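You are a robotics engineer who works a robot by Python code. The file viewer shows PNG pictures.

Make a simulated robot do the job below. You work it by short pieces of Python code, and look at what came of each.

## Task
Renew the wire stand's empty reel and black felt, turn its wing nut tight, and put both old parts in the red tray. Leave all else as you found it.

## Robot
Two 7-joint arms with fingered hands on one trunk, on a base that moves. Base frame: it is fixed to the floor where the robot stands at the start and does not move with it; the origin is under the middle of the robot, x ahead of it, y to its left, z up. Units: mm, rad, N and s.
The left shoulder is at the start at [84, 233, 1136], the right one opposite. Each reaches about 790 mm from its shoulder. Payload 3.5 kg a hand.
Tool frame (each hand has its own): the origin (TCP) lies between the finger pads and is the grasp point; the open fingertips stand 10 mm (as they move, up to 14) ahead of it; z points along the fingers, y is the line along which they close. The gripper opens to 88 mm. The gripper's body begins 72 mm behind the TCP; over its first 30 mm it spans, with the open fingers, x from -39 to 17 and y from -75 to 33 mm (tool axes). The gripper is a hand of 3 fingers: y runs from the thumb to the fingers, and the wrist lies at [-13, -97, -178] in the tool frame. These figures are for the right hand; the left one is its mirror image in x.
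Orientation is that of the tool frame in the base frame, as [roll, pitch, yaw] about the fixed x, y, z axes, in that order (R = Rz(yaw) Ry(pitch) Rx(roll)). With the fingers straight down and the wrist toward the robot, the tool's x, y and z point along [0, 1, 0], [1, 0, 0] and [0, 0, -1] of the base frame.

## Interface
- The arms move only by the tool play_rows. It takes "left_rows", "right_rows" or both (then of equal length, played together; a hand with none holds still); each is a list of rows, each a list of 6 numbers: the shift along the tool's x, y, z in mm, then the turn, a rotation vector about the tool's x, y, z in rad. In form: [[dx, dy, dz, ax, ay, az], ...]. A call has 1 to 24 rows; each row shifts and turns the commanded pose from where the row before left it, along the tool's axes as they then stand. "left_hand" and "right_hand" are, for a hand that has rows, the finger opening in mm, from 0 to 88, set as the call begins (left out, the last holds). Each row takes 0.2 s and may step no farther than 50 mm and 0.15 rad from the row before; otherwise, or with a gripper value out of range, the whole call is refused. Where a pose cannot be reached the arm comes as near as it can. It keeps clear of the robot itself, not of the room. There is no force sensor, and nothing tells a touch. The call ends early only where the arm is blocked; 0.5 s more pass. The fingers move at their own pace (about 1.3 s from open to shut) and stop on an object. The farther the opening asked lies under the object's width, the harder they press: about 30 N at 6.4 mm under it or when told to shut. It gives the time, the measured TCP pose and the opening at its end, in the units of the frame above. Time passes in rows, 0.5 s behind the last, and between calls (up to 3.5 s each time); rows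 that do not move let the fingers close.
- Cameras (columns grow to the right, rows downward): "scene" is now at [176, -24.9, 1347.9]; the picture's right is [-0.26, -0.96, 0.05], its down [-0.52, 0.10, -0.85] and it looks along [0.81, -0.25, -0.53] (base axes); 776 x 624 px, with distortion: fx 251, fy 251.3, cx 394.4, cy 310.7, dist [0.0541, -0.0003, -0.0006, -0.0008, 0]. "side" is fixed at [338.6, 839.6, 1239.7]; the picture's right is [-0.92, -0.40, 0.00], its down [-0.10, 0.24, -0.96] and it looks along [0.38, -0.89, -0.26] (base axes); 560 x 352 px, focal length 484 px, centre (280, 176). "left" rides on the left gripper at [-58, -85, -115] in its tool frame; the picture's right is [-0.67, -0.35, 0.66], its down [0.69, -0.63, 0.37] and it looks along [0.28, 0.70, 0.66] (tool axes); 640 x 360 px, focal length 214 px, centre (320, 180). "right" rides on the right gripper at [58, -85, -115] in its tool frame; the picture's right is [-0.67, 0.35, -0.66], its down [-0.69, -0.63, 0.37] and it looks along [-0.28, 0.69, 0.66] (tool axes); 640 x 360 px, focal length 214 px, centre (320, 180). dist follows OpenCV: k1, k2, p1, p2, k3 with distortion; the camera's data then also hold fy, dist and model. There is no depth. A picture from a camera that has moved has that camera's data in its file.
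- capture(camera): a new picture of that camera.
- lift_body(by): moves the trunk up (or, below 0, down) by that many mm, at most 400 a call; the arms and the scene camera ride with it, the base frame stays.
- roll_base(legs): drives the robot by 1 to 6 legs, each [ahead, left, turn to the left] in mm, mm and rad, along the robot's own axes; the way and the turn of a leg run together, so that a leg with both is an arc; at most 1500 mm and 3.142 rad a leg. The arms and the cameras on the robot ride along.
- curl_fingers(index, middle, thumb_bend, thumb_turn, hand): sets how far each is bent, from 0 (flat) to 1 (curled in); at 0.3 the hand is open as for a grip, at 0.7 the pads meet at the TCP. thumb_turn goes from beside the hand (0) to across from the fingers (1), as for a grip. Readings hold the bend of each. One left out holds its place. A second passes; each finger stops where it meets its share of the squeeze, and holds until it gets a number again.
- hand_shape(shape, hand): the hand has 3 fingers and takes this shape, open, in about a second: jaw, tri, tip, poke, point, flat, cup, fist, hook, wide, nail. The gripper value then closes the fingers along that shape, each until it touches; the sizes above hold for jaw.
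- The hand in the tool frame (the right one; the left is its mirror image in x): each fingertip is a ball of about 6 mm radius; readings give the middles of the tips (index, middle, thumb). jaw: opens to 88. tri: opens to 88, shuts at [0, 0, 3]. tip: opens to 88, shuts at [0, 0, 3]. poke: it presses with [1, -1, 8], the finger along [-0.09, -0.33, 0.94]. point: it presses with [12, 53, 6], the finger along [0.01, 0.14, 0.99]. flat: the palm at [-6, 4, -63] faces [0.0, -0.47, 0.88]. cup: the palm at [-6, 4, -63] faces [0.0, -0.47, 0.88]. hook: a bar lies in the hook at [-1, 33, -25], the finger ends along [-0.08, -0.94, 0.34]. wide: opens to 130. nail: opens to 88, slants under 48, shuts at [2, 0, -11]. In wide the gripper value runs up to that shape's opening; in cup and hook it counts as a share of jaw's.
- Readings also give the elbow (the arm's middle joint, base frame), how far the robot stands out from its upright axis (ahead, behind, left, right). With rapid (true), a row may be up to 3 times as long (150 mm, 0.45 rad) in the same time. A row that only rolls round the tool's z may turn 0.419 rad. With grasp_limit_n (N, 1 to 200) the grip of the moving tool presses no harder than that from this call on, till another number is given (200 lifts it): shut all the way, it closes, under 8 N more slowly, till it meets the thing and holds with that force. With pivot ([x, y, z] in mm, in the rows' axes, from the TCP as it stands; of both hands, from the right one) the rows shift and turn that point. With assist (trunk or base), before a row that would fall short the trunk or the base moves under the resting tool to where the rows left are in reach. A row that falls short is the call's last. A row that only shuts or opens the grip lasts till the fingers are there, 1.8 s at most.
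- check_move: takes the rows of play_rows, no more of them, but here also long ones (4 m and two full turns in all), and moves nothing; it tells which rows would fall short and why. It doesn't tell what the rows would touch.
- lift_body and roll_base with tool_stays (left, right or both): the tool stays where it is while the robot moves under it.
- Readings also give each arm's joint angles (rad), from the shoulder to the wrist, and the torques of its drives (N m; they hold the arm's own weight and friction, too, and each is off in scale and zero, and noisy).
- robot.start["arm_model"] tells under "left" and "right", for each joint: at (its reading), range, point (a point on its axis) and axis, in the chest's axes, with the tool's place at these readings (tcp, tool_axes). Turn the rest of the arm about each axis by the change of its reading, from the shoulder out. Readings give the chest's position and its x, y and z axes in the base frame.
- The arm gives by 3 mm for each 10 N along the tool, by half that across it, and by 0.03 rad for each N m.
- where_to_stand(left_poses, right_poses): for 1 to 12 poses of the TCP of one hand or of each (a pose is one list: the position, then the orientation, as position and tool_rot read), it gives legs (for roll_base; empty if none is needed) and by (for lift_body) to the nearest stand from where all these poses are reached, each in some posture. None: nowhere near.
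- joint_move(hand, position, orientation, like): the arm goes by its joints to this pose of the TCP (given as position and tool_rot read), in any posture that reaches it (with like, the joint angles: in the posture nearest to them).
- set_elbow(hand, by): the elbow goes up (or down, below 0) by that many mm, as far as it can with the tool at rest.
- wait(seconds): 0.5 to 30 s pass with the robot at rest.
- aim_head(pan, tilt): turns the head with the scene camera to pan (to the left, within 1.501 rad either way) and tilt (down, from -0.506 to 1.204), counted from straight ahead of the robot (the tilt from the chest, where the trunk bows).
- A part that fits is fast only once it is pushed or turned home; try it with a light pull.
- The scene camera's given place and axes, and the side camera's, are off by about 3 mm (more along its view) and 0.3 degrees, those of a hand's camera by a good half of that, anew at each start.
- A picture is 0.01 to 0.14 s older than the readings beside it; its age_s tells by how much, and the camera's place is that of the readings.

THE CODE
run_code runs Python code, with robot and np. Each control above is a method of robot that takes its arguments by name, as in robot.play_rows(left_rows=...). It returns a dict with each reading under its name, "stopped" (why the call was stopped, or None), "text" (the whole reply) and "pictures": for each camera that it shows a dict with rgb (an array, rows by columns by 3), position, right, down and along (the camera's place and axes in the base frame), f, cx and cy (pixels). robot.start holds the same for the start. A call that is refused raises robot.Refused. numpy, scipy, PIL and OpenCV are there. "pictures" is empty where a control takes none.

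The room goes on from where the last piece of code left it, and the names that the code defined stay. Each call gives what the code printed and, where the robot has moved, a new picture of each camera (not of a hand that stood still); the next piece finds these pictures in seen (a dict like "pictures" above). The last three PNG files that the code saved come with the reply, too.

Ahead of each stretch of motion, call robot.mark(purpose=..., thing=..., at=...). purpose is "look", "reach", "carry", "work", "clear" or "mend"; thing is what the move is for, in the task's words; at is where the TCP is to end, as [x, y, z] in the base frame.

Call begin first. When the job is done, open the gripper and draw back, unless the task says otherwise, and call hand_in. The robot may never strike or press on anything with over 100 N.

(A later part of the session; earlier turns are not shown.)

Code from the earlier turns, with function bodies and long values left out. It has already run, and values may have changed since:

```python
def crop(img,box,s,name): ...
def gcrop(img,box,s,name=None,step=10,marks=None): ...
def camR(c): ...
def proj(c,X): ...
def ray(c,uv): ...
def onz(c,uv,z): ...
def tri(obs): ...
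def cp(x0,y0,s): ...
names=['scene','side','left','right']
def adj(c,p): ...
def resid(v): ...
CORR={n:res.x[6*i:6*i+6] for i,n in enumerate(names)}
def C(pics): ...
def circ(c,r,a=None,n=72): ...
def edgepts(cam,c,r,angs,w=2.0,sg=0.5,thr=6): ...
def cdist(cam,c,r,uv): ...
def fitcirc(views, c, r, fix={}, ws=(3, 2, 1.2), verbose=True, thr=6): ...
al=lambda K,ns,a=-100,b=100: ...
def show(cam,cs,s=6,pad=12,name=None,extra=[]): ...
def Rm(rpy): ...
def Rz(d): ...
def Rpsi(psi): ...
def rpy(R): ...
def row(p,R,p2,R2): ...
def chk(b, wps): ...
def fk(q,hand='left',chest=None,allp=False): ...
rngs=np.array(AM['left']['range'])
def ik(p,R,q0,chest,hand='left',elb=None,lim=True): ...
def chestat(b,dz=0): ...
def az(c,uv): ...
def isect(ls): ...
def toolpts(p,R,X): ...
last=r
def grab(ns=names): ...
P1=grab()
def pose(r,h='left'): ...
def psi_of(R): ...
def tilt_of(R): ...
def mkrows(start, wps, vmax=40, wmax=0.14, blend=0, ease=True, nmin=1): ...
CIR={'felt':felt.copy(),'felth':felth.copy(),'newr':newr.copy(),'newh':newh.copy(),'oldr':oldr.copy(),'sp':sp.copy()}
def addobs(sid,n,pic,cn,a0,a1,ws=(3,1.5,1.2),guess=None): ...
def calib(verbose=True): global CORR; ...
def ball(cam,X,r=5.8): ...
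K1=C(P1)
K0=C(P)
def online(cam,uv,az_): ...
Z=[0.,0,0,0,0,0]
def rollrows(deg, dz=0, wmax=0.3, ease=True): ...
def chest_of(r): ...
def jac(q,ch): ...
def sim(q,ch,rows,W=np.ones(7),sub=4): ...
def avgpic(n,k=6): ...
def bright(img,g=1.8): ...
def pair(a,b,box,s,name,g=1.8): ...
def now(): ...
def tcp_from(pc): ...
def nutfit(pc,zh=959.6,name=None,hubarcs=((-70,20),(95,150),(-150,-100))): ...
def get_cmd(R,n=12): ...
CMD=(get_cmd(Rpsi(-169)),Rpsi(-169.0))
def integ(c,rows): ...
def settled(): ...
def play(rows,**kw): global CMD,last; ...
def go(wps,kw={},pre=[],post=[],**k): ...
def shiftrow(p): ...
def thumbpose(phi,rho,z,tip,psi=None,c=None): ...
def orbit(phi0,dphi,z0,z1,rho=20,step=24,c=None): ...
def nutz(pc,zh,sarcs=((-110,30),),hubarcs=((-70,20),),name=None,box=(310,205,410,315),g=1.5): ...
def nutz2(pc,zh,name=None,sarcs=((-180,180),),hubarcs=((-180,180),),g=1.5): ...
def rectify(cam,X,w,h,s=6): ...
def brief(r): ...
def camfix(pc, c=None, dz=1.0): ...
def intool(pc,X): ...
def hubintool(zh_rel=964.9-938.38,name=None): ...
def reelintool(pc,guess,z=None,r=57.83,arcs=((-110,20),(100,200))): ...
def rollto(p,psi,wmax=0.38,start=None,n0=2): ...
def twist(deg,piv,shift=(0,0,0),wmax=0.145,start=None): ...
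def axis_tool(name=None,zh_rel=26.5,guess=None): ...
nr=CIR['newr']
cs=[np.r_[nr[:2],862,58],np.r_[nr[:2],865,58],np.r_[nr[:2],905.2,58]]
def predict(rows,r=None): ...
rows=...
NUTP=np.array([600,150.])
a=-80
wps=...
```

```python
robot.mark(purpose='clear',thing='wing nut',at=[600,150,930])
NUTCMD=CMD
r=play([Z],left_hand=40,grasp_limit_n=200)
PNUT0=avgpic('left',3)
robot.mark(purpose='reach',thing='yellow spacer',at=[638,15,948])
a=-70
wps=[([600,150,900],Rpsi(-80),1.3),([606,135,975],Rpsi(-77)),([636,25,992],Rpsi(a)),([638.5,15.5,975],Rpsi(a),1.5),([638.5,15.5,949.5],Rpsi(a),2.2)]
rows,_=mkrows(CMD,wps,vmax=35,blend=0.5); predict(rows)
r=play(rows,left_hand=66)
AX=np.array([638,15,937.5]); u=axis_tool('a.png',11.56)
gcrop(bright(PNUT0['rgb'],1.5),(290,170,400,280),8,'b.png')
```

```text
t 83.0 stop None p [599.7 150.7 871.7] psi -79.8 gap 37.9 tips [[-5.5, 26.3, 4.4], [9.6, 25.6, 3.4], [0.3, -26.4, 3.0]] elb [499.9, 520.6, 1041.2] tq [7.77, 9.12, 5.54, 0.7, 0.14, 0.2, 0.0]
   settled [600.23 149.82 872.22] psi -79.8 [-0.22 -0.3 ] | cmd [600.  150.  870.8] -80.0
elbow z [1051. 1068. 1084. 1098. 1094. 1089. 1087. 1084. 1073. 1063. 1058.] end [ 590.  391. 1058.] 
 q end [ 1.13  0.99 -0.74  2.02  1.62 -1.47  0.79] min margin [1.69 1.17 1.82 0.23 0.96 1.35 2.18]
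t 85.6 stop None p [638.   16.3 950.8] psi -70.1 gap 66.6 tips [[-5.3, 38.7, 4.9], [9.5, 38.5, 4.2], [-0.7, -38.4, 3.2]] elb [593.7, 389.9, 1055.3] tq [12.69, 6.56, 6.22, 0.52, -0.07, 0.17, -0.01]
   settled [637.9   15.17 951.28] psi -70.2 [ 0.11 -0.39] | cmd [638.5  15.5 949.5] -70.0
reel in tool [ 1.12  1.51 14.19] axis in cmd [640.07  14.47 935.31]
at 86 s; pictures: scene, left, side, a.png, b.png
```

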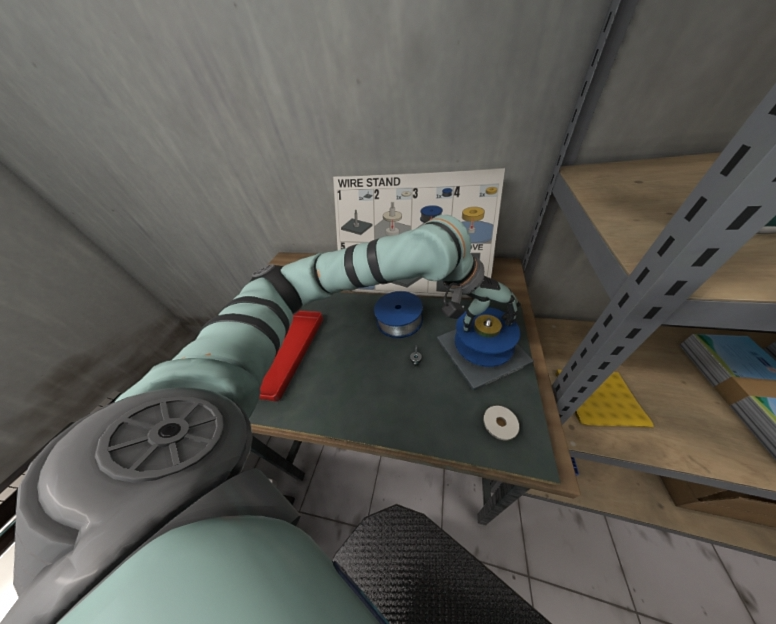

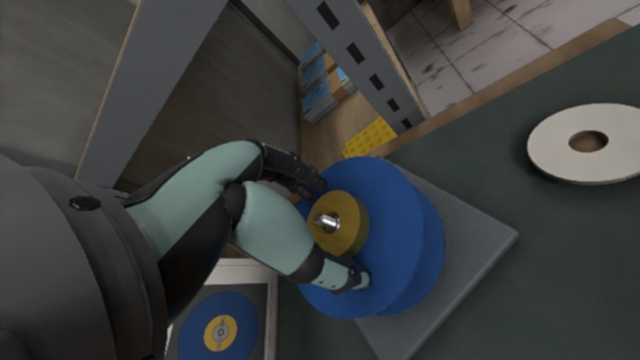

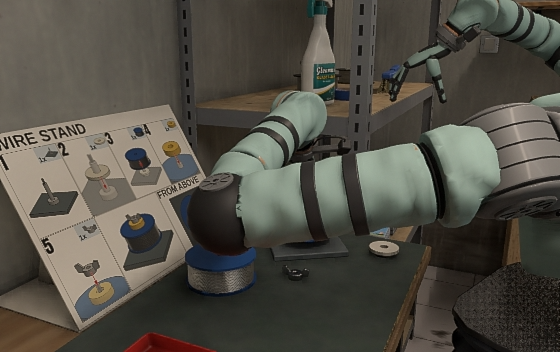

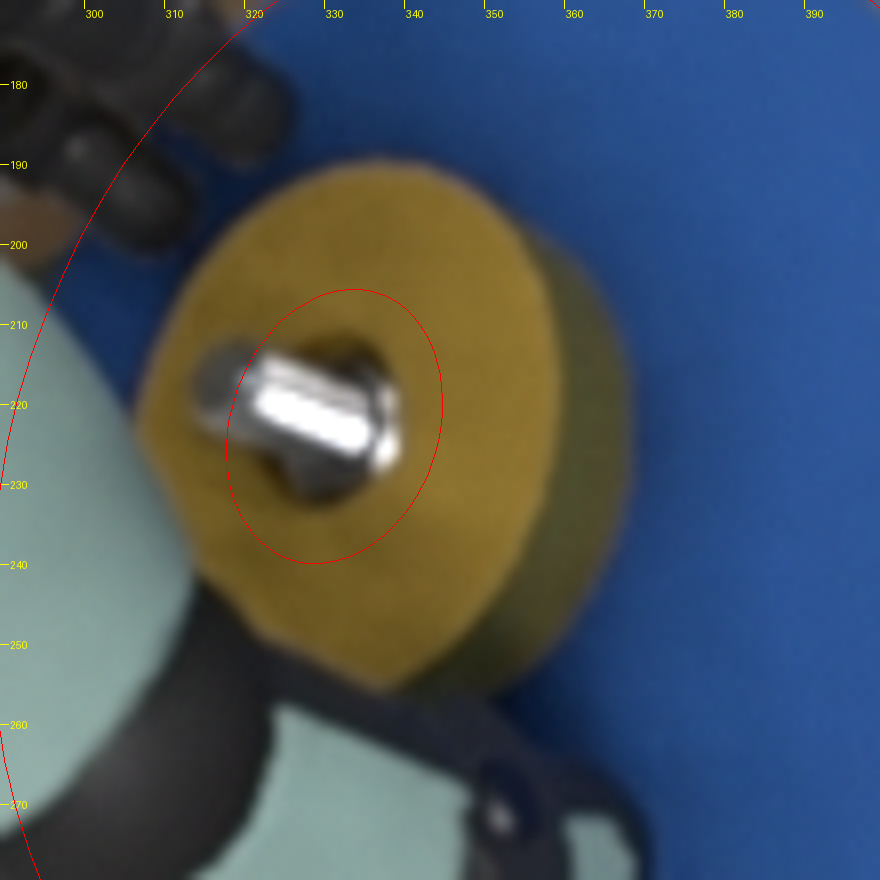

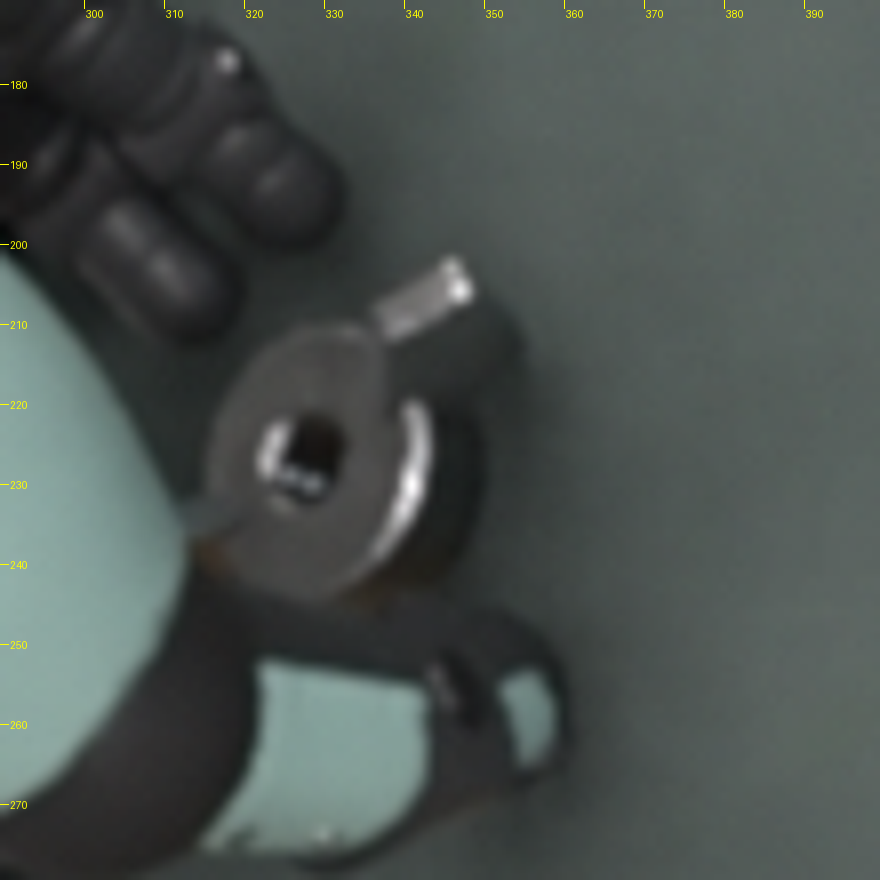

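```python
r=play([[0,2.0,3.0,0,0,0]])
r=play([Z],left_hand=0,grasp_limit_n=8)
u=axis_tool('a.png',11.56); USP=u; PSP0=avgpic('left',3)
robot.mark(purpose='carry',thing='yellow spacer',at=[590,245,874])
r=play([[0,0,-2,0,0,0],[0,0,-4,0,0,0],[0,0,-6,0,0,0],[0,0,-10,0,0,0],[0,0,-14,0,0,0]])
PSP1=avgpic('left',3)
gcrop(bright(PSP1['rgb'],1.5),(290,170,400,280),8,'b.png')
```

```text
t 86.3 stop None p [639.8  14.1 947.4] psi -70.1 gap 66.6 tips [[-5.3, 38.7, 4.9], [9.5, 38.5, 4.2], [-0.7, -38.4, 3.2]] elb [594.4, 390.3, 1052.3] tq [13.38, 5.52, 5.97, 0.28, -0.05, 0.1, 0.04]
   settled [639.37  15.47 948.17] psi -70.3 [ 0.07 -0.44] | cmd [639.18  13.62 946.5 ] -70.0
t 88.0 stop None p [639.9  14.  947.4] psi -70.1 gap 39.6 tips [[-5.7, 24.6, 3.1], [9.5, 24.9, 3.0], [0.8, -27.7, 1.6]] elb [594.4, 390.3, 1052.3] tq [12.51, 6.53, 6.28, 0.61, 0.06, 0.14, 0.04]
   settled [639.44  15.34 948.06] psi -70.3 [ 0.06 -0.45] | cmd [639.18  13.62 946.5 ] -70.0
reel in tool [-0.37 -1.38 10.7 ] axis in cmd [638.37  14.79 935.8 ]
t 89.5 stop None p [639.5  14.7 984.6] psi -70.1 gap 37.6 tips [[-5.7, 24.6, 3.1], [10.2, 23.9, 4.7], [0.1, -28.5, 3.0]] elb [597.5, 385.5, 1078.9] tq [13.57, 5.6, 6.72, -0.3, -0.1, 0.28, -0.02]
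   settled [639.41  14.25 983.7 ] psi -70.2 [ 0.11 -0.41] | cmd [639.18  13.62 982.5 ] -70.0
at 89 s; pictures: scene, left, side, a.png, b.png
```

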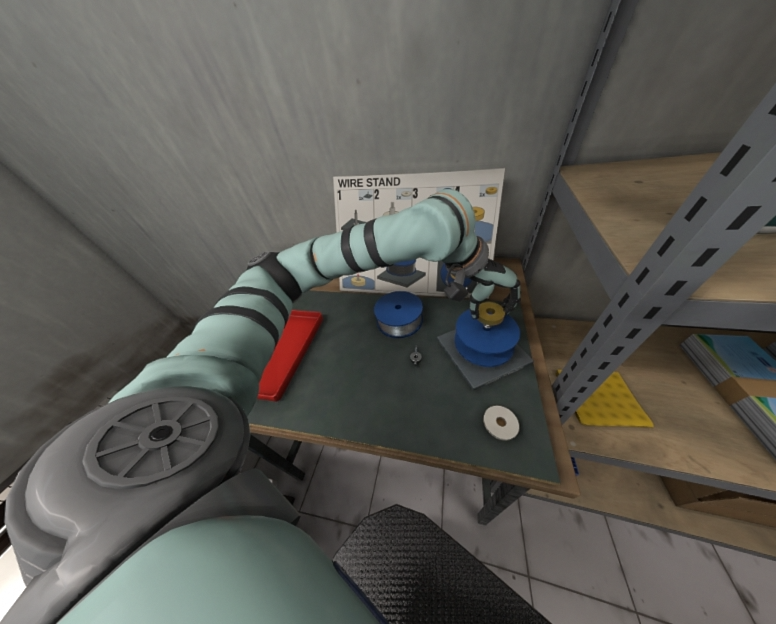

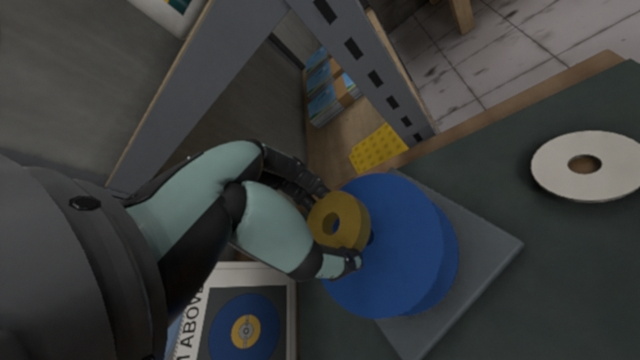

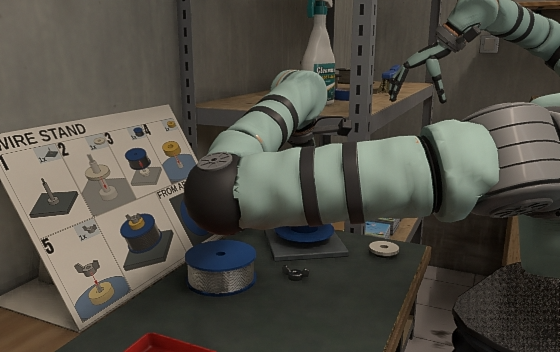

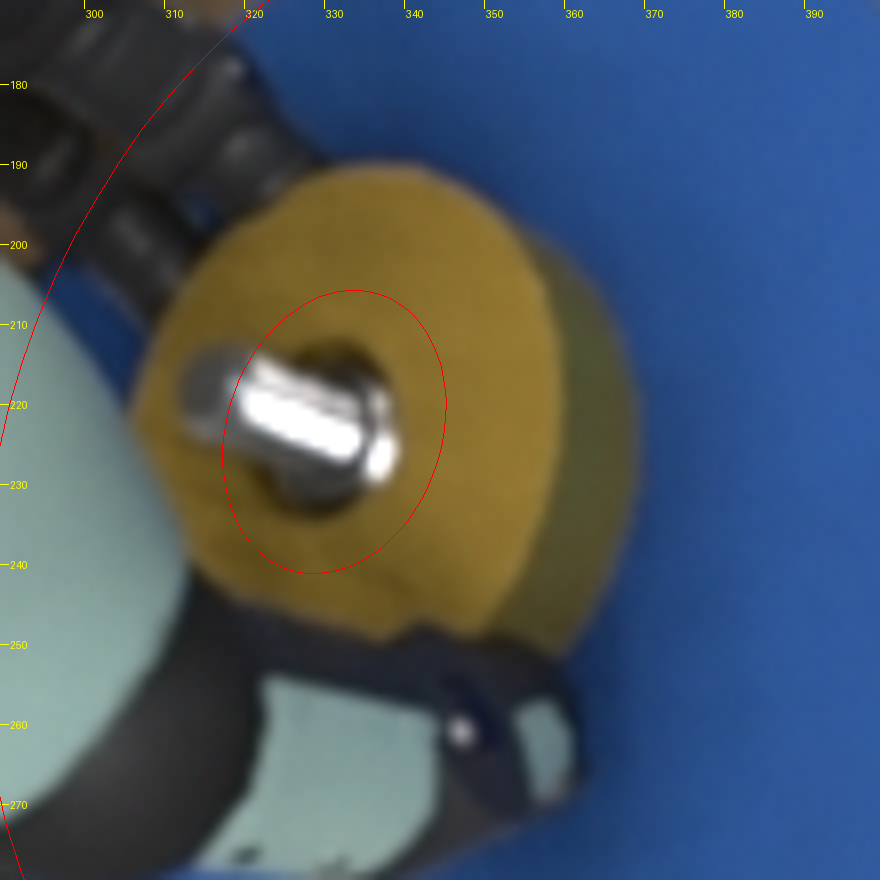

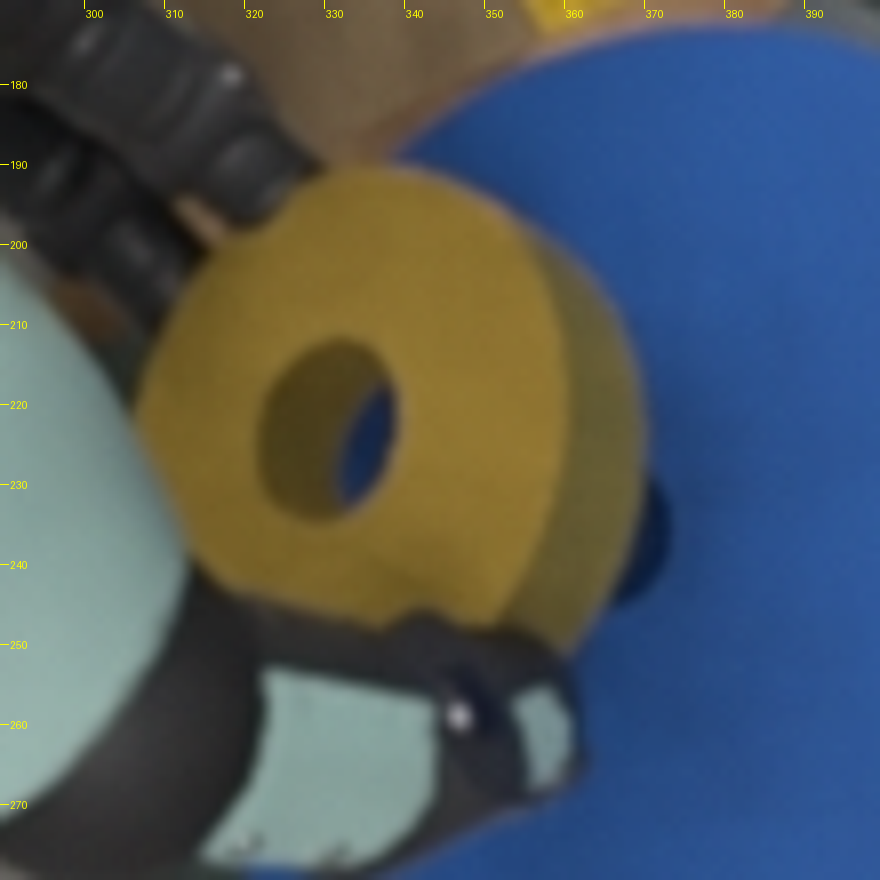

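```python
SPP=np.array([598,245.]); a=-95
robot.mark(purpose='carry',thing='yellow spacer',at=[598,245,872])
wps=[([632,120,985],Rpsi(-82)),([604,232,935],Rpsi(a+2)),([SPP[0],SPP[1],890],Rpsi(a)),([SPP[0],SPP[1],871.9],Rpsi(a),4)]
rows,_=mkrows(CMD,wps,vmax=35,blend=0.6); o=predict(rows); c=robot.check_move(left_rows=rows)['text'].split('\n')[0]; print(c)
if 'every' in c and min(e[2] for q,e in o)>975:
    r=play(rows)
    gcrop(bright(avgpic('left',3)['rgb'],1.5),(290,170,400,280),8,'a.png')
    SPCMD=CMD
    robot.mark(purpose='clear',thing='yellow spacer',at=[598,245,920])
    r=play([Z],left_hand=66,grasp_limit_n=200)
    PSP2=avgpic('left',3)
    gcrop(bright(PSP2['rgb'],1.5),(290,170,400,280),8,'b.png')
```

```text
elbow z [1078. 1080. 1085. 1090. 1093. 1100. 1107. 1103. 1086. 1076. 1070. 1068.] end [ 447.  570. 1068.] 
 q end [ 0.09  1.43 -0.05  2.14  2.15 -1.21 -0.45] min margin [1.24 1.03 1.87 0.34 0.6  1.37 2.24]
every row is in reach
t 92.8 stop None p [598.9 246.5 873.1] psi -95.1 gap 37.3 tips [[-5.2, 24.7, 4.0], [9.7, 24.0, 3.9], [0.1, -28.5, 3.0]] elb [446.6, 567.8, 1062.8] tq [6.31, 10.55, 5.95, 0.31, 0.35, 0.21, 0.04]
   settled [598.63 245.53 872.19] psi -95.0 [-0.1  -0.11] | cmd [598.  245.  871.9] -95.0
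t 94.3 stop None p [599.2 246.2 872.6] psi -95.1 gap 69.7 tips [[-6.2, 38.9, 3.9], [10.0, 41.1, 3.9], [0.9, -40.2, 3.0]] elb [439.7, 569.4, 1059.0] tq [5.56, 11.27, 5.89, 0.46, 0.3, 0.08, 0.0]
   settled [598.84 245.14 871.69] psi -95.0 [-0.1  -0.11] | cmd [598.  245.  871.9] -95.0
at 94 s; pictures: scene, left, side, a.png, b.png
```

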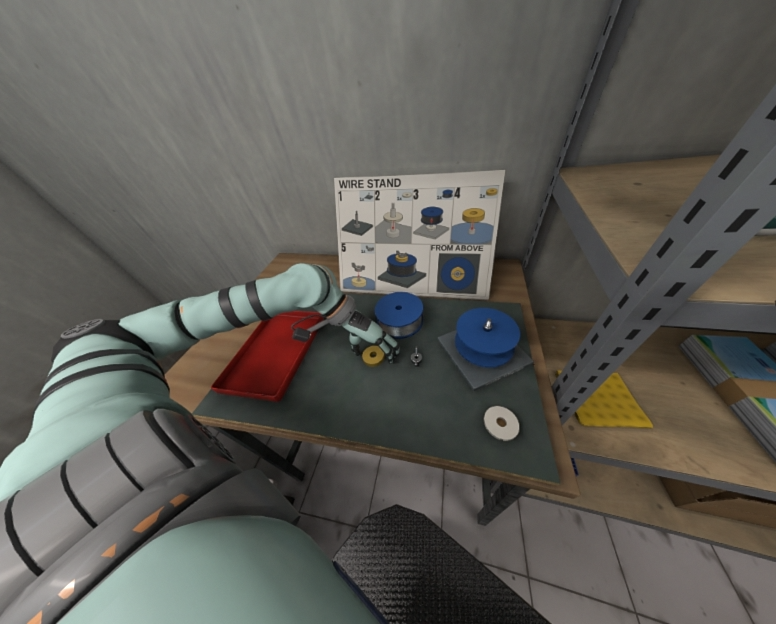

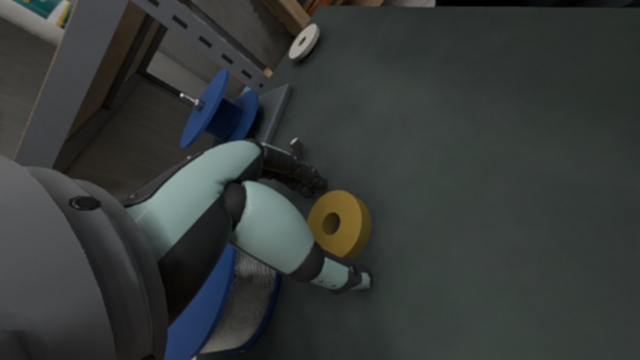

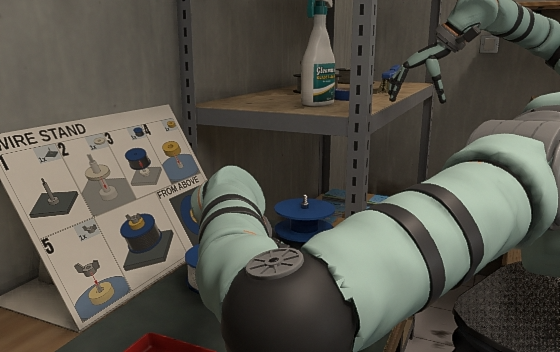

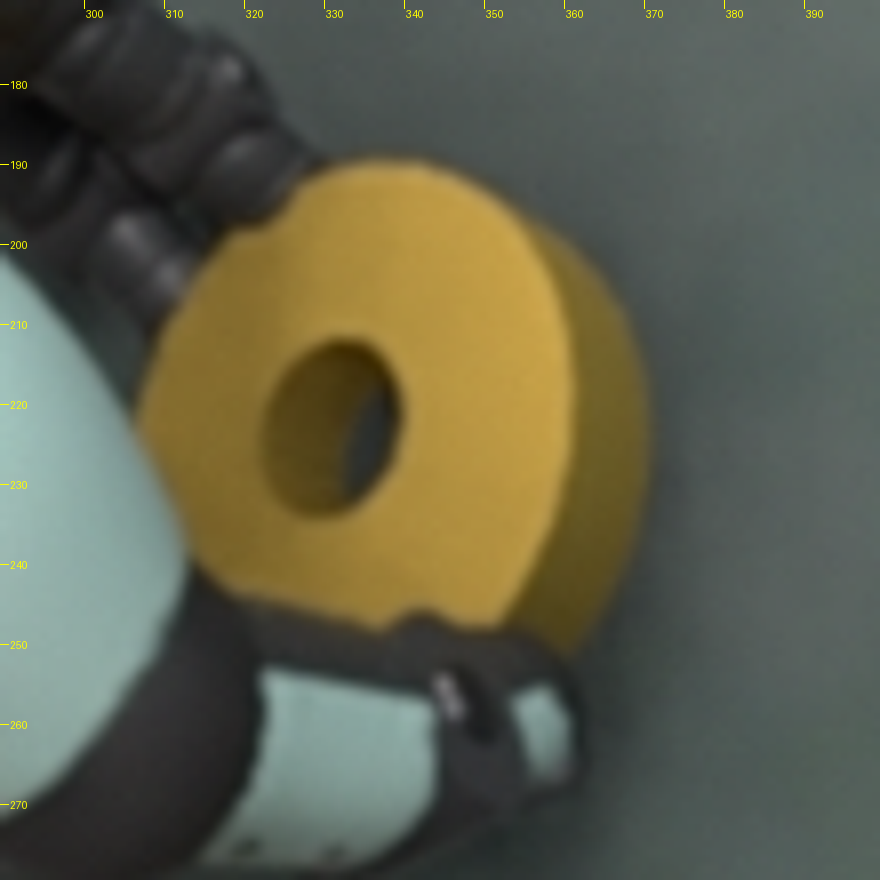

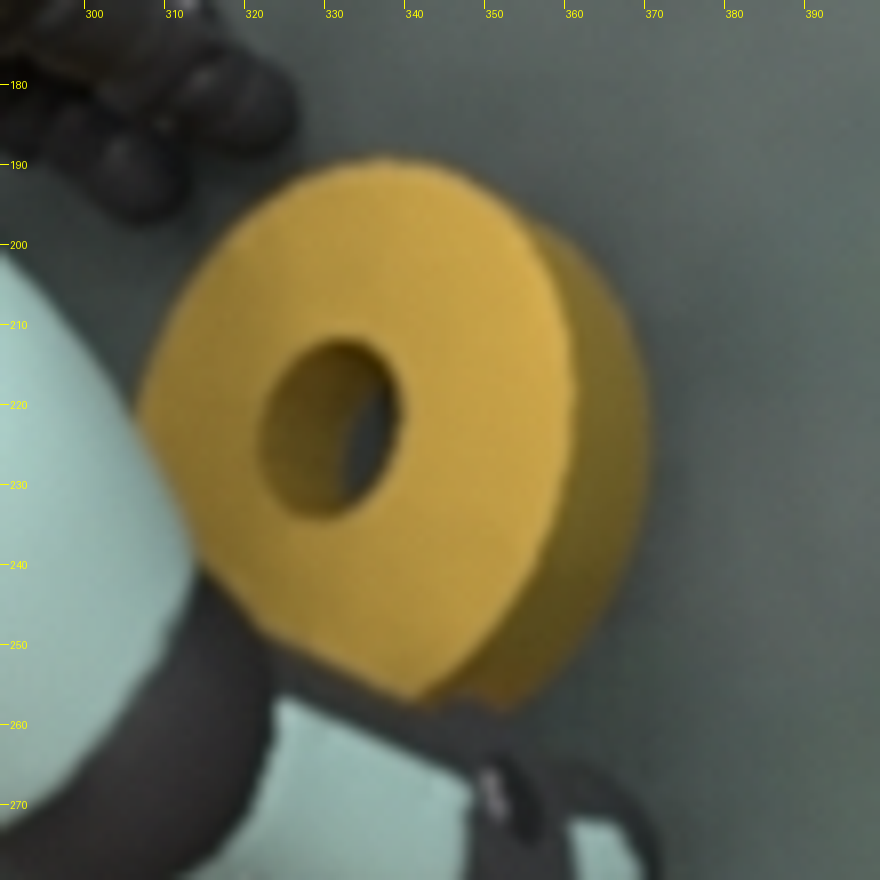

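```python
gcrop(bright(P1['scene']['rgb'],1.3),(205,300,335,410),9,'c.png')
robot.mark(purpose='reach',thing='empty reel',at=[638,15,925])
a=-75
wps=[([598,245,905],Rpsi(-95),1.3),([612,170,975],Rpsi(-88)),([638,25,992],Rpsi(a)),([638.5,15,985],Rpsi(a),2)]
r=go(wps,vmax=38,blend=0.5)
r=robot.hand_shape(shape='wide',hand='left'); last=r; brief(r); print(r['left_bend'])
PW={n:avgpic(n,2) for n in names}
gcrop(bright(PW['scene']['rgb'],1.4),(420,240,570,400),7,'a.png')
gcrop(bright(PW['right']['rgb'],1.4),(80,0,300,170),5,'b.png')
```

```text
10 rows
t 97.0 stop None p [638.2  15.5 987.8] psi -75.1 gap 68.7 tips [[-6.2, 38.9, 3.9], [8.5, 39.3, 3.2], [0.9, -40.2, 3.0]] elb [595.5, 389.4, 1080.4] tq [12.7, 6.3, 6.41, -0.2, -0.03, 0.21, -0.04]
   settled [637.47  14.63 987.74] psi -75.1 [ 0.16 -0.28] | cmd [638.5  15.  985. ] -75.0
t 97.9 stop None p [638.4  15.5 987.6] psi -75.1 gap 127.3 tips [[-5.0, 69.4, -12.3], [8.9, 68.6, -9.6], [0.2, -68.2, -11.0]] elb [595.5, 389.4, 1080.4] tq [13.11, 5.94, 6.18, -0.13, 0.02, 0.16, 0.01]
[0.14, 0.17, 0.0, 1.0]
at 98 s; pictures: scene, left, side, c.png, a.png, b.png
```

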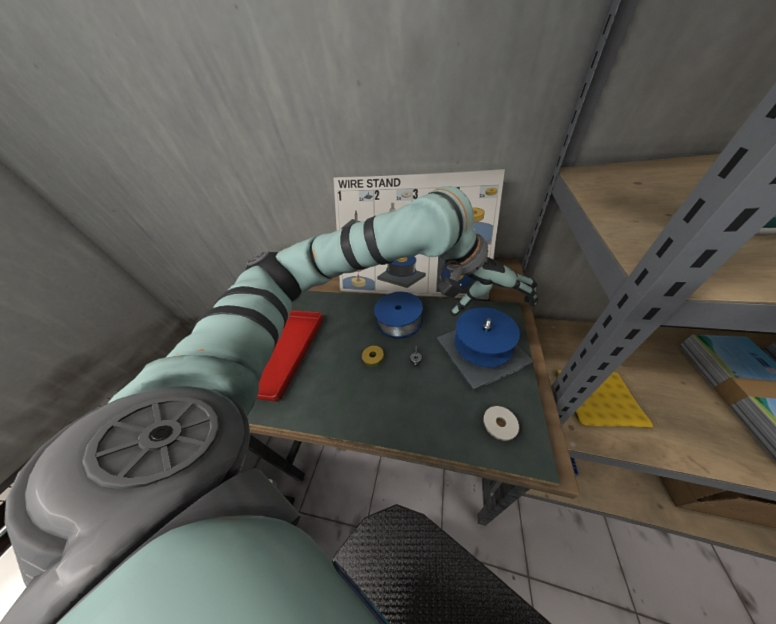

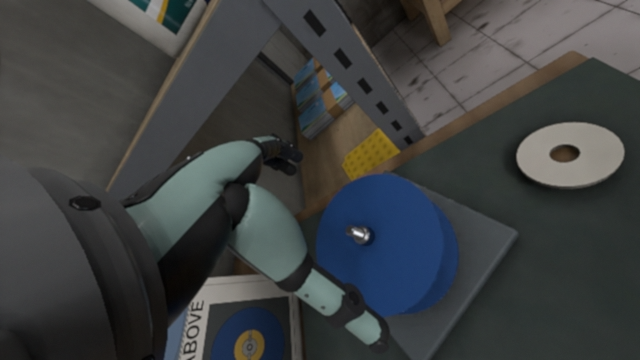

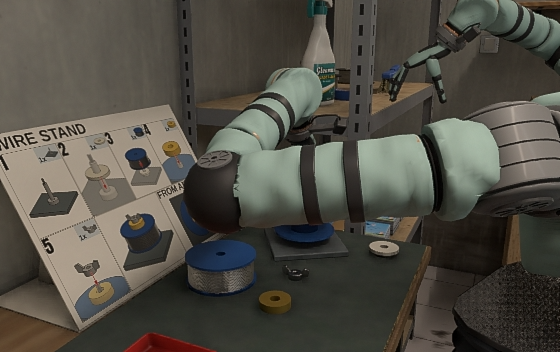

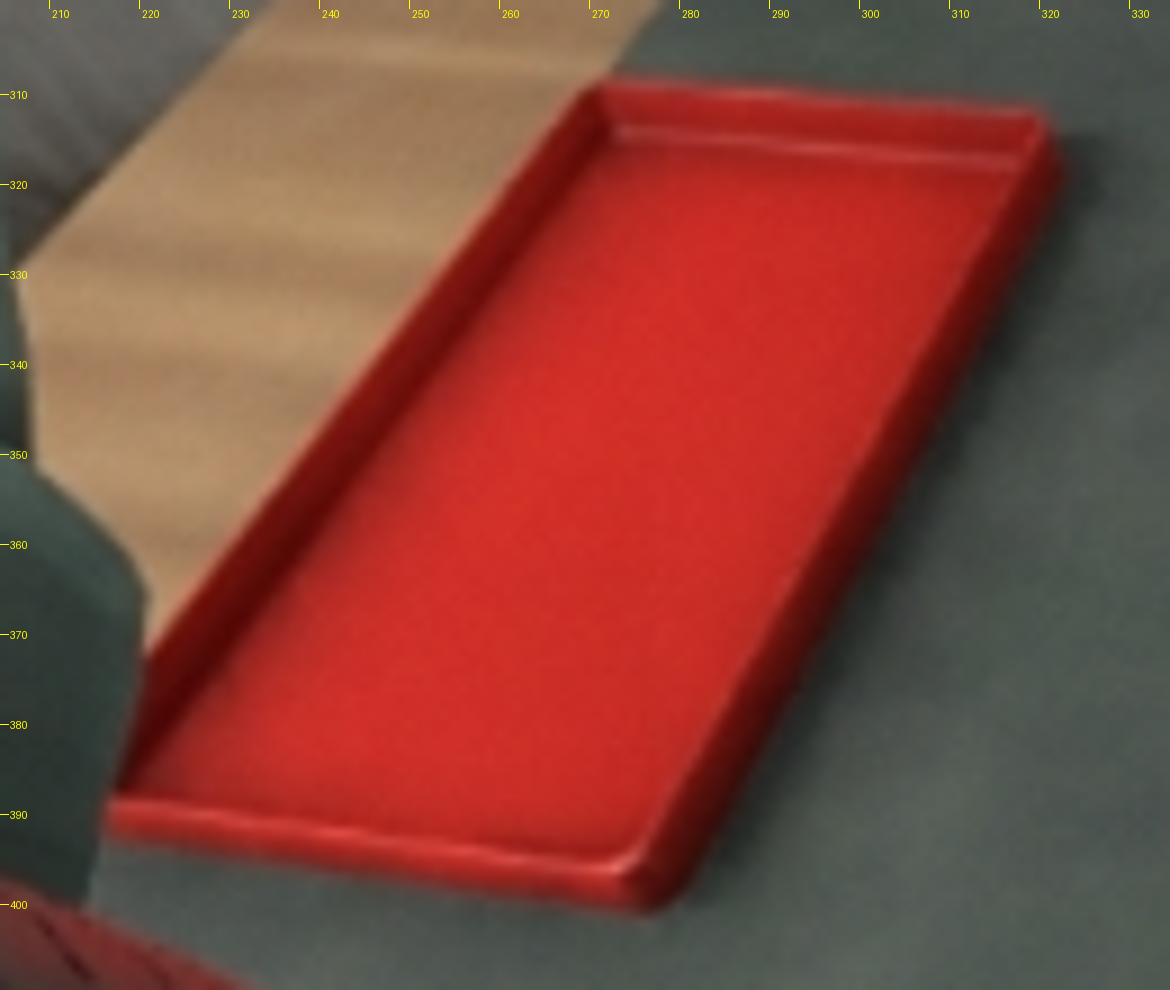

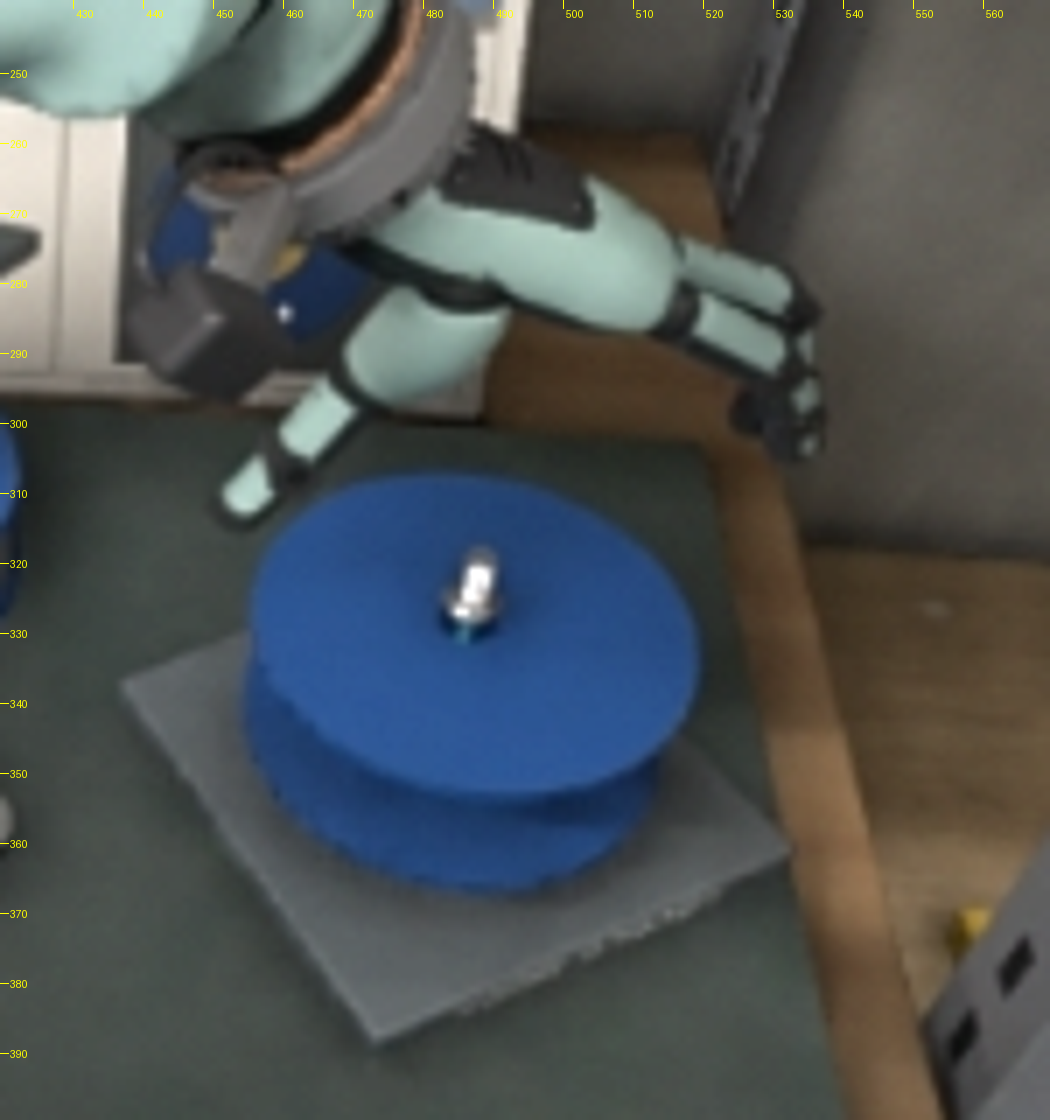

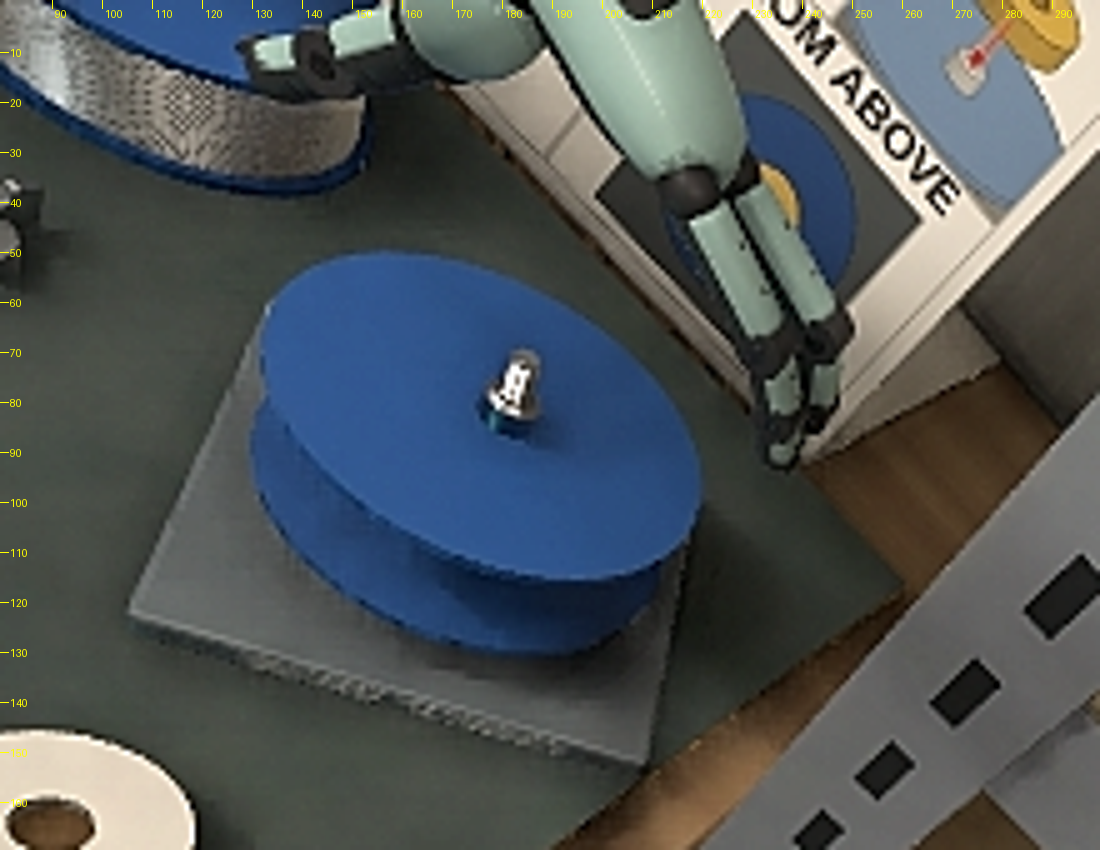

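```python
t_=cp(205,300,9)
print('tray',[onz(K1['scene'],t_(*q),887).round(1) for q in ((597,80),(1045,108),(632,872),(105,800))],[onz(K1['scene'],t_(*q),868).round(1) for q in ((615,135),(1018,165))])
def axis_tool(name=None,zh_rel=0,guess=None,arcs=((-180,180),),rr=7.3,box=(290,150,470,330),r=57.83):
    pc=avgpic('left',3);cam=adj(pc,CORR['left']); p,R=tcp_from(pc)
    g=p+(AX-CMD[0]) if guess is None else p+R@np.array(guess,float)
    o=fitcirc([(cam,a,b) for a,b in arcs],g,r,fix={3:r},ws=(5,3,2,1.2),verbose=False)
    u=intool(pc,o[:3]); print('in tool',u,'in cmd',CMD[0]+CMD[1]@u,'world',o[:3])
    if name: gcrop(bright(pc['rgb'],1.5),box,1000/(box[2]-box[0]),name,marks=[proj(cam,circ(np.r_[o[:2],o[2]+zh_rel],rr)),proj(cam,circ(o,r))])
    return u
AX=np.array([639,14.8,935.6])
u=axis_tool('a.png',arcs=((-130,130),))
```

```text
tray [array([704.3, 549.4, 887. ]), array([703.3, 407.8, 887. ]), array([475.1, 410.3, 887. ]), array([478.2, 540.7, 887. ])] [array([699.9, 550.5, 868. ]), array([697.7, 420.3, 868. ])]
in tool [ 0.91  0.09 49.25] in cmd [639.4   15.15 935.75] world [638.63  14.61 938.32]
at 98 s; pictures: a.png
```

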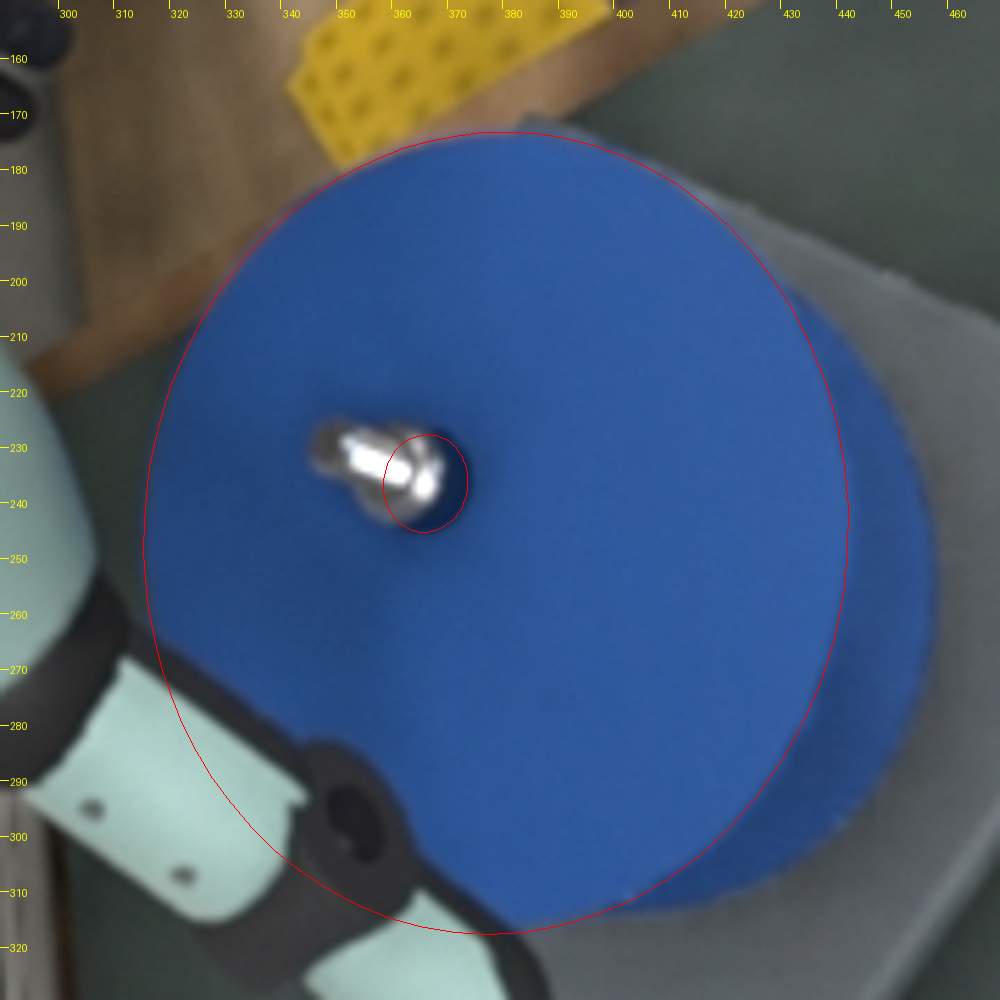

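```python
tgt=CMD[0]+CMD[1]@(u-np.array([1.0,1.5,-11]))
wps=[(tgt+[0,0,14],CMD[1]),(tgt,CMD[1],2.5)]
rows,_=mkrows(CMD,wps,vmax=22); predict(rows)
r=play(rows,left_hand=130)
u=axis_tool('a.png',arcs=((-130,-20),(100,200)),box=(230,110,430,340))
gcrop(bright(avgpic('scene',2)['rgb'],1.5),(430,280,560,390),8,'b.png')
gcrop(bright(avgpic('right',2)['rgb'],1.5),(100,10,270,140),6,'c.png')
```

```text
elbow z [1073. 1060. 1048. 1043. 1041.] end [ 586.  393. 1041.] 
 q end [ 1.07  0.97 -0.74  2.01  1.61 -1.41  0.64] min margin [1.78 1.38 1.82 0.5  1.12 1.38 2.31]
t 99.2 stop None p [638.9  15.8 926.7] psi -75.1 gap 129.9 tips [[-5.0, 69.4, -12.3], [8.6, 71.1, -10.7], [-0.1, -70.6, -12.7]] elb [586.8, 391.0, 1043.8] tq [13.05, 5.69, 6.01, 0.81, -0.01, 0.11, 0.03]
   settled [637.86  17.73 926.94] psi -75.1 [ 0.13 -0.3 ] | cmd [638.05  16.34 924.75] -75.0
in tool [ 0.84  1.58 -9.21] in cmd [639.27  15.03 933.96] world [639.06  16.47 936.16]
at 99 s; pictures: scene, left, side, a.png, b.png, c.png
```

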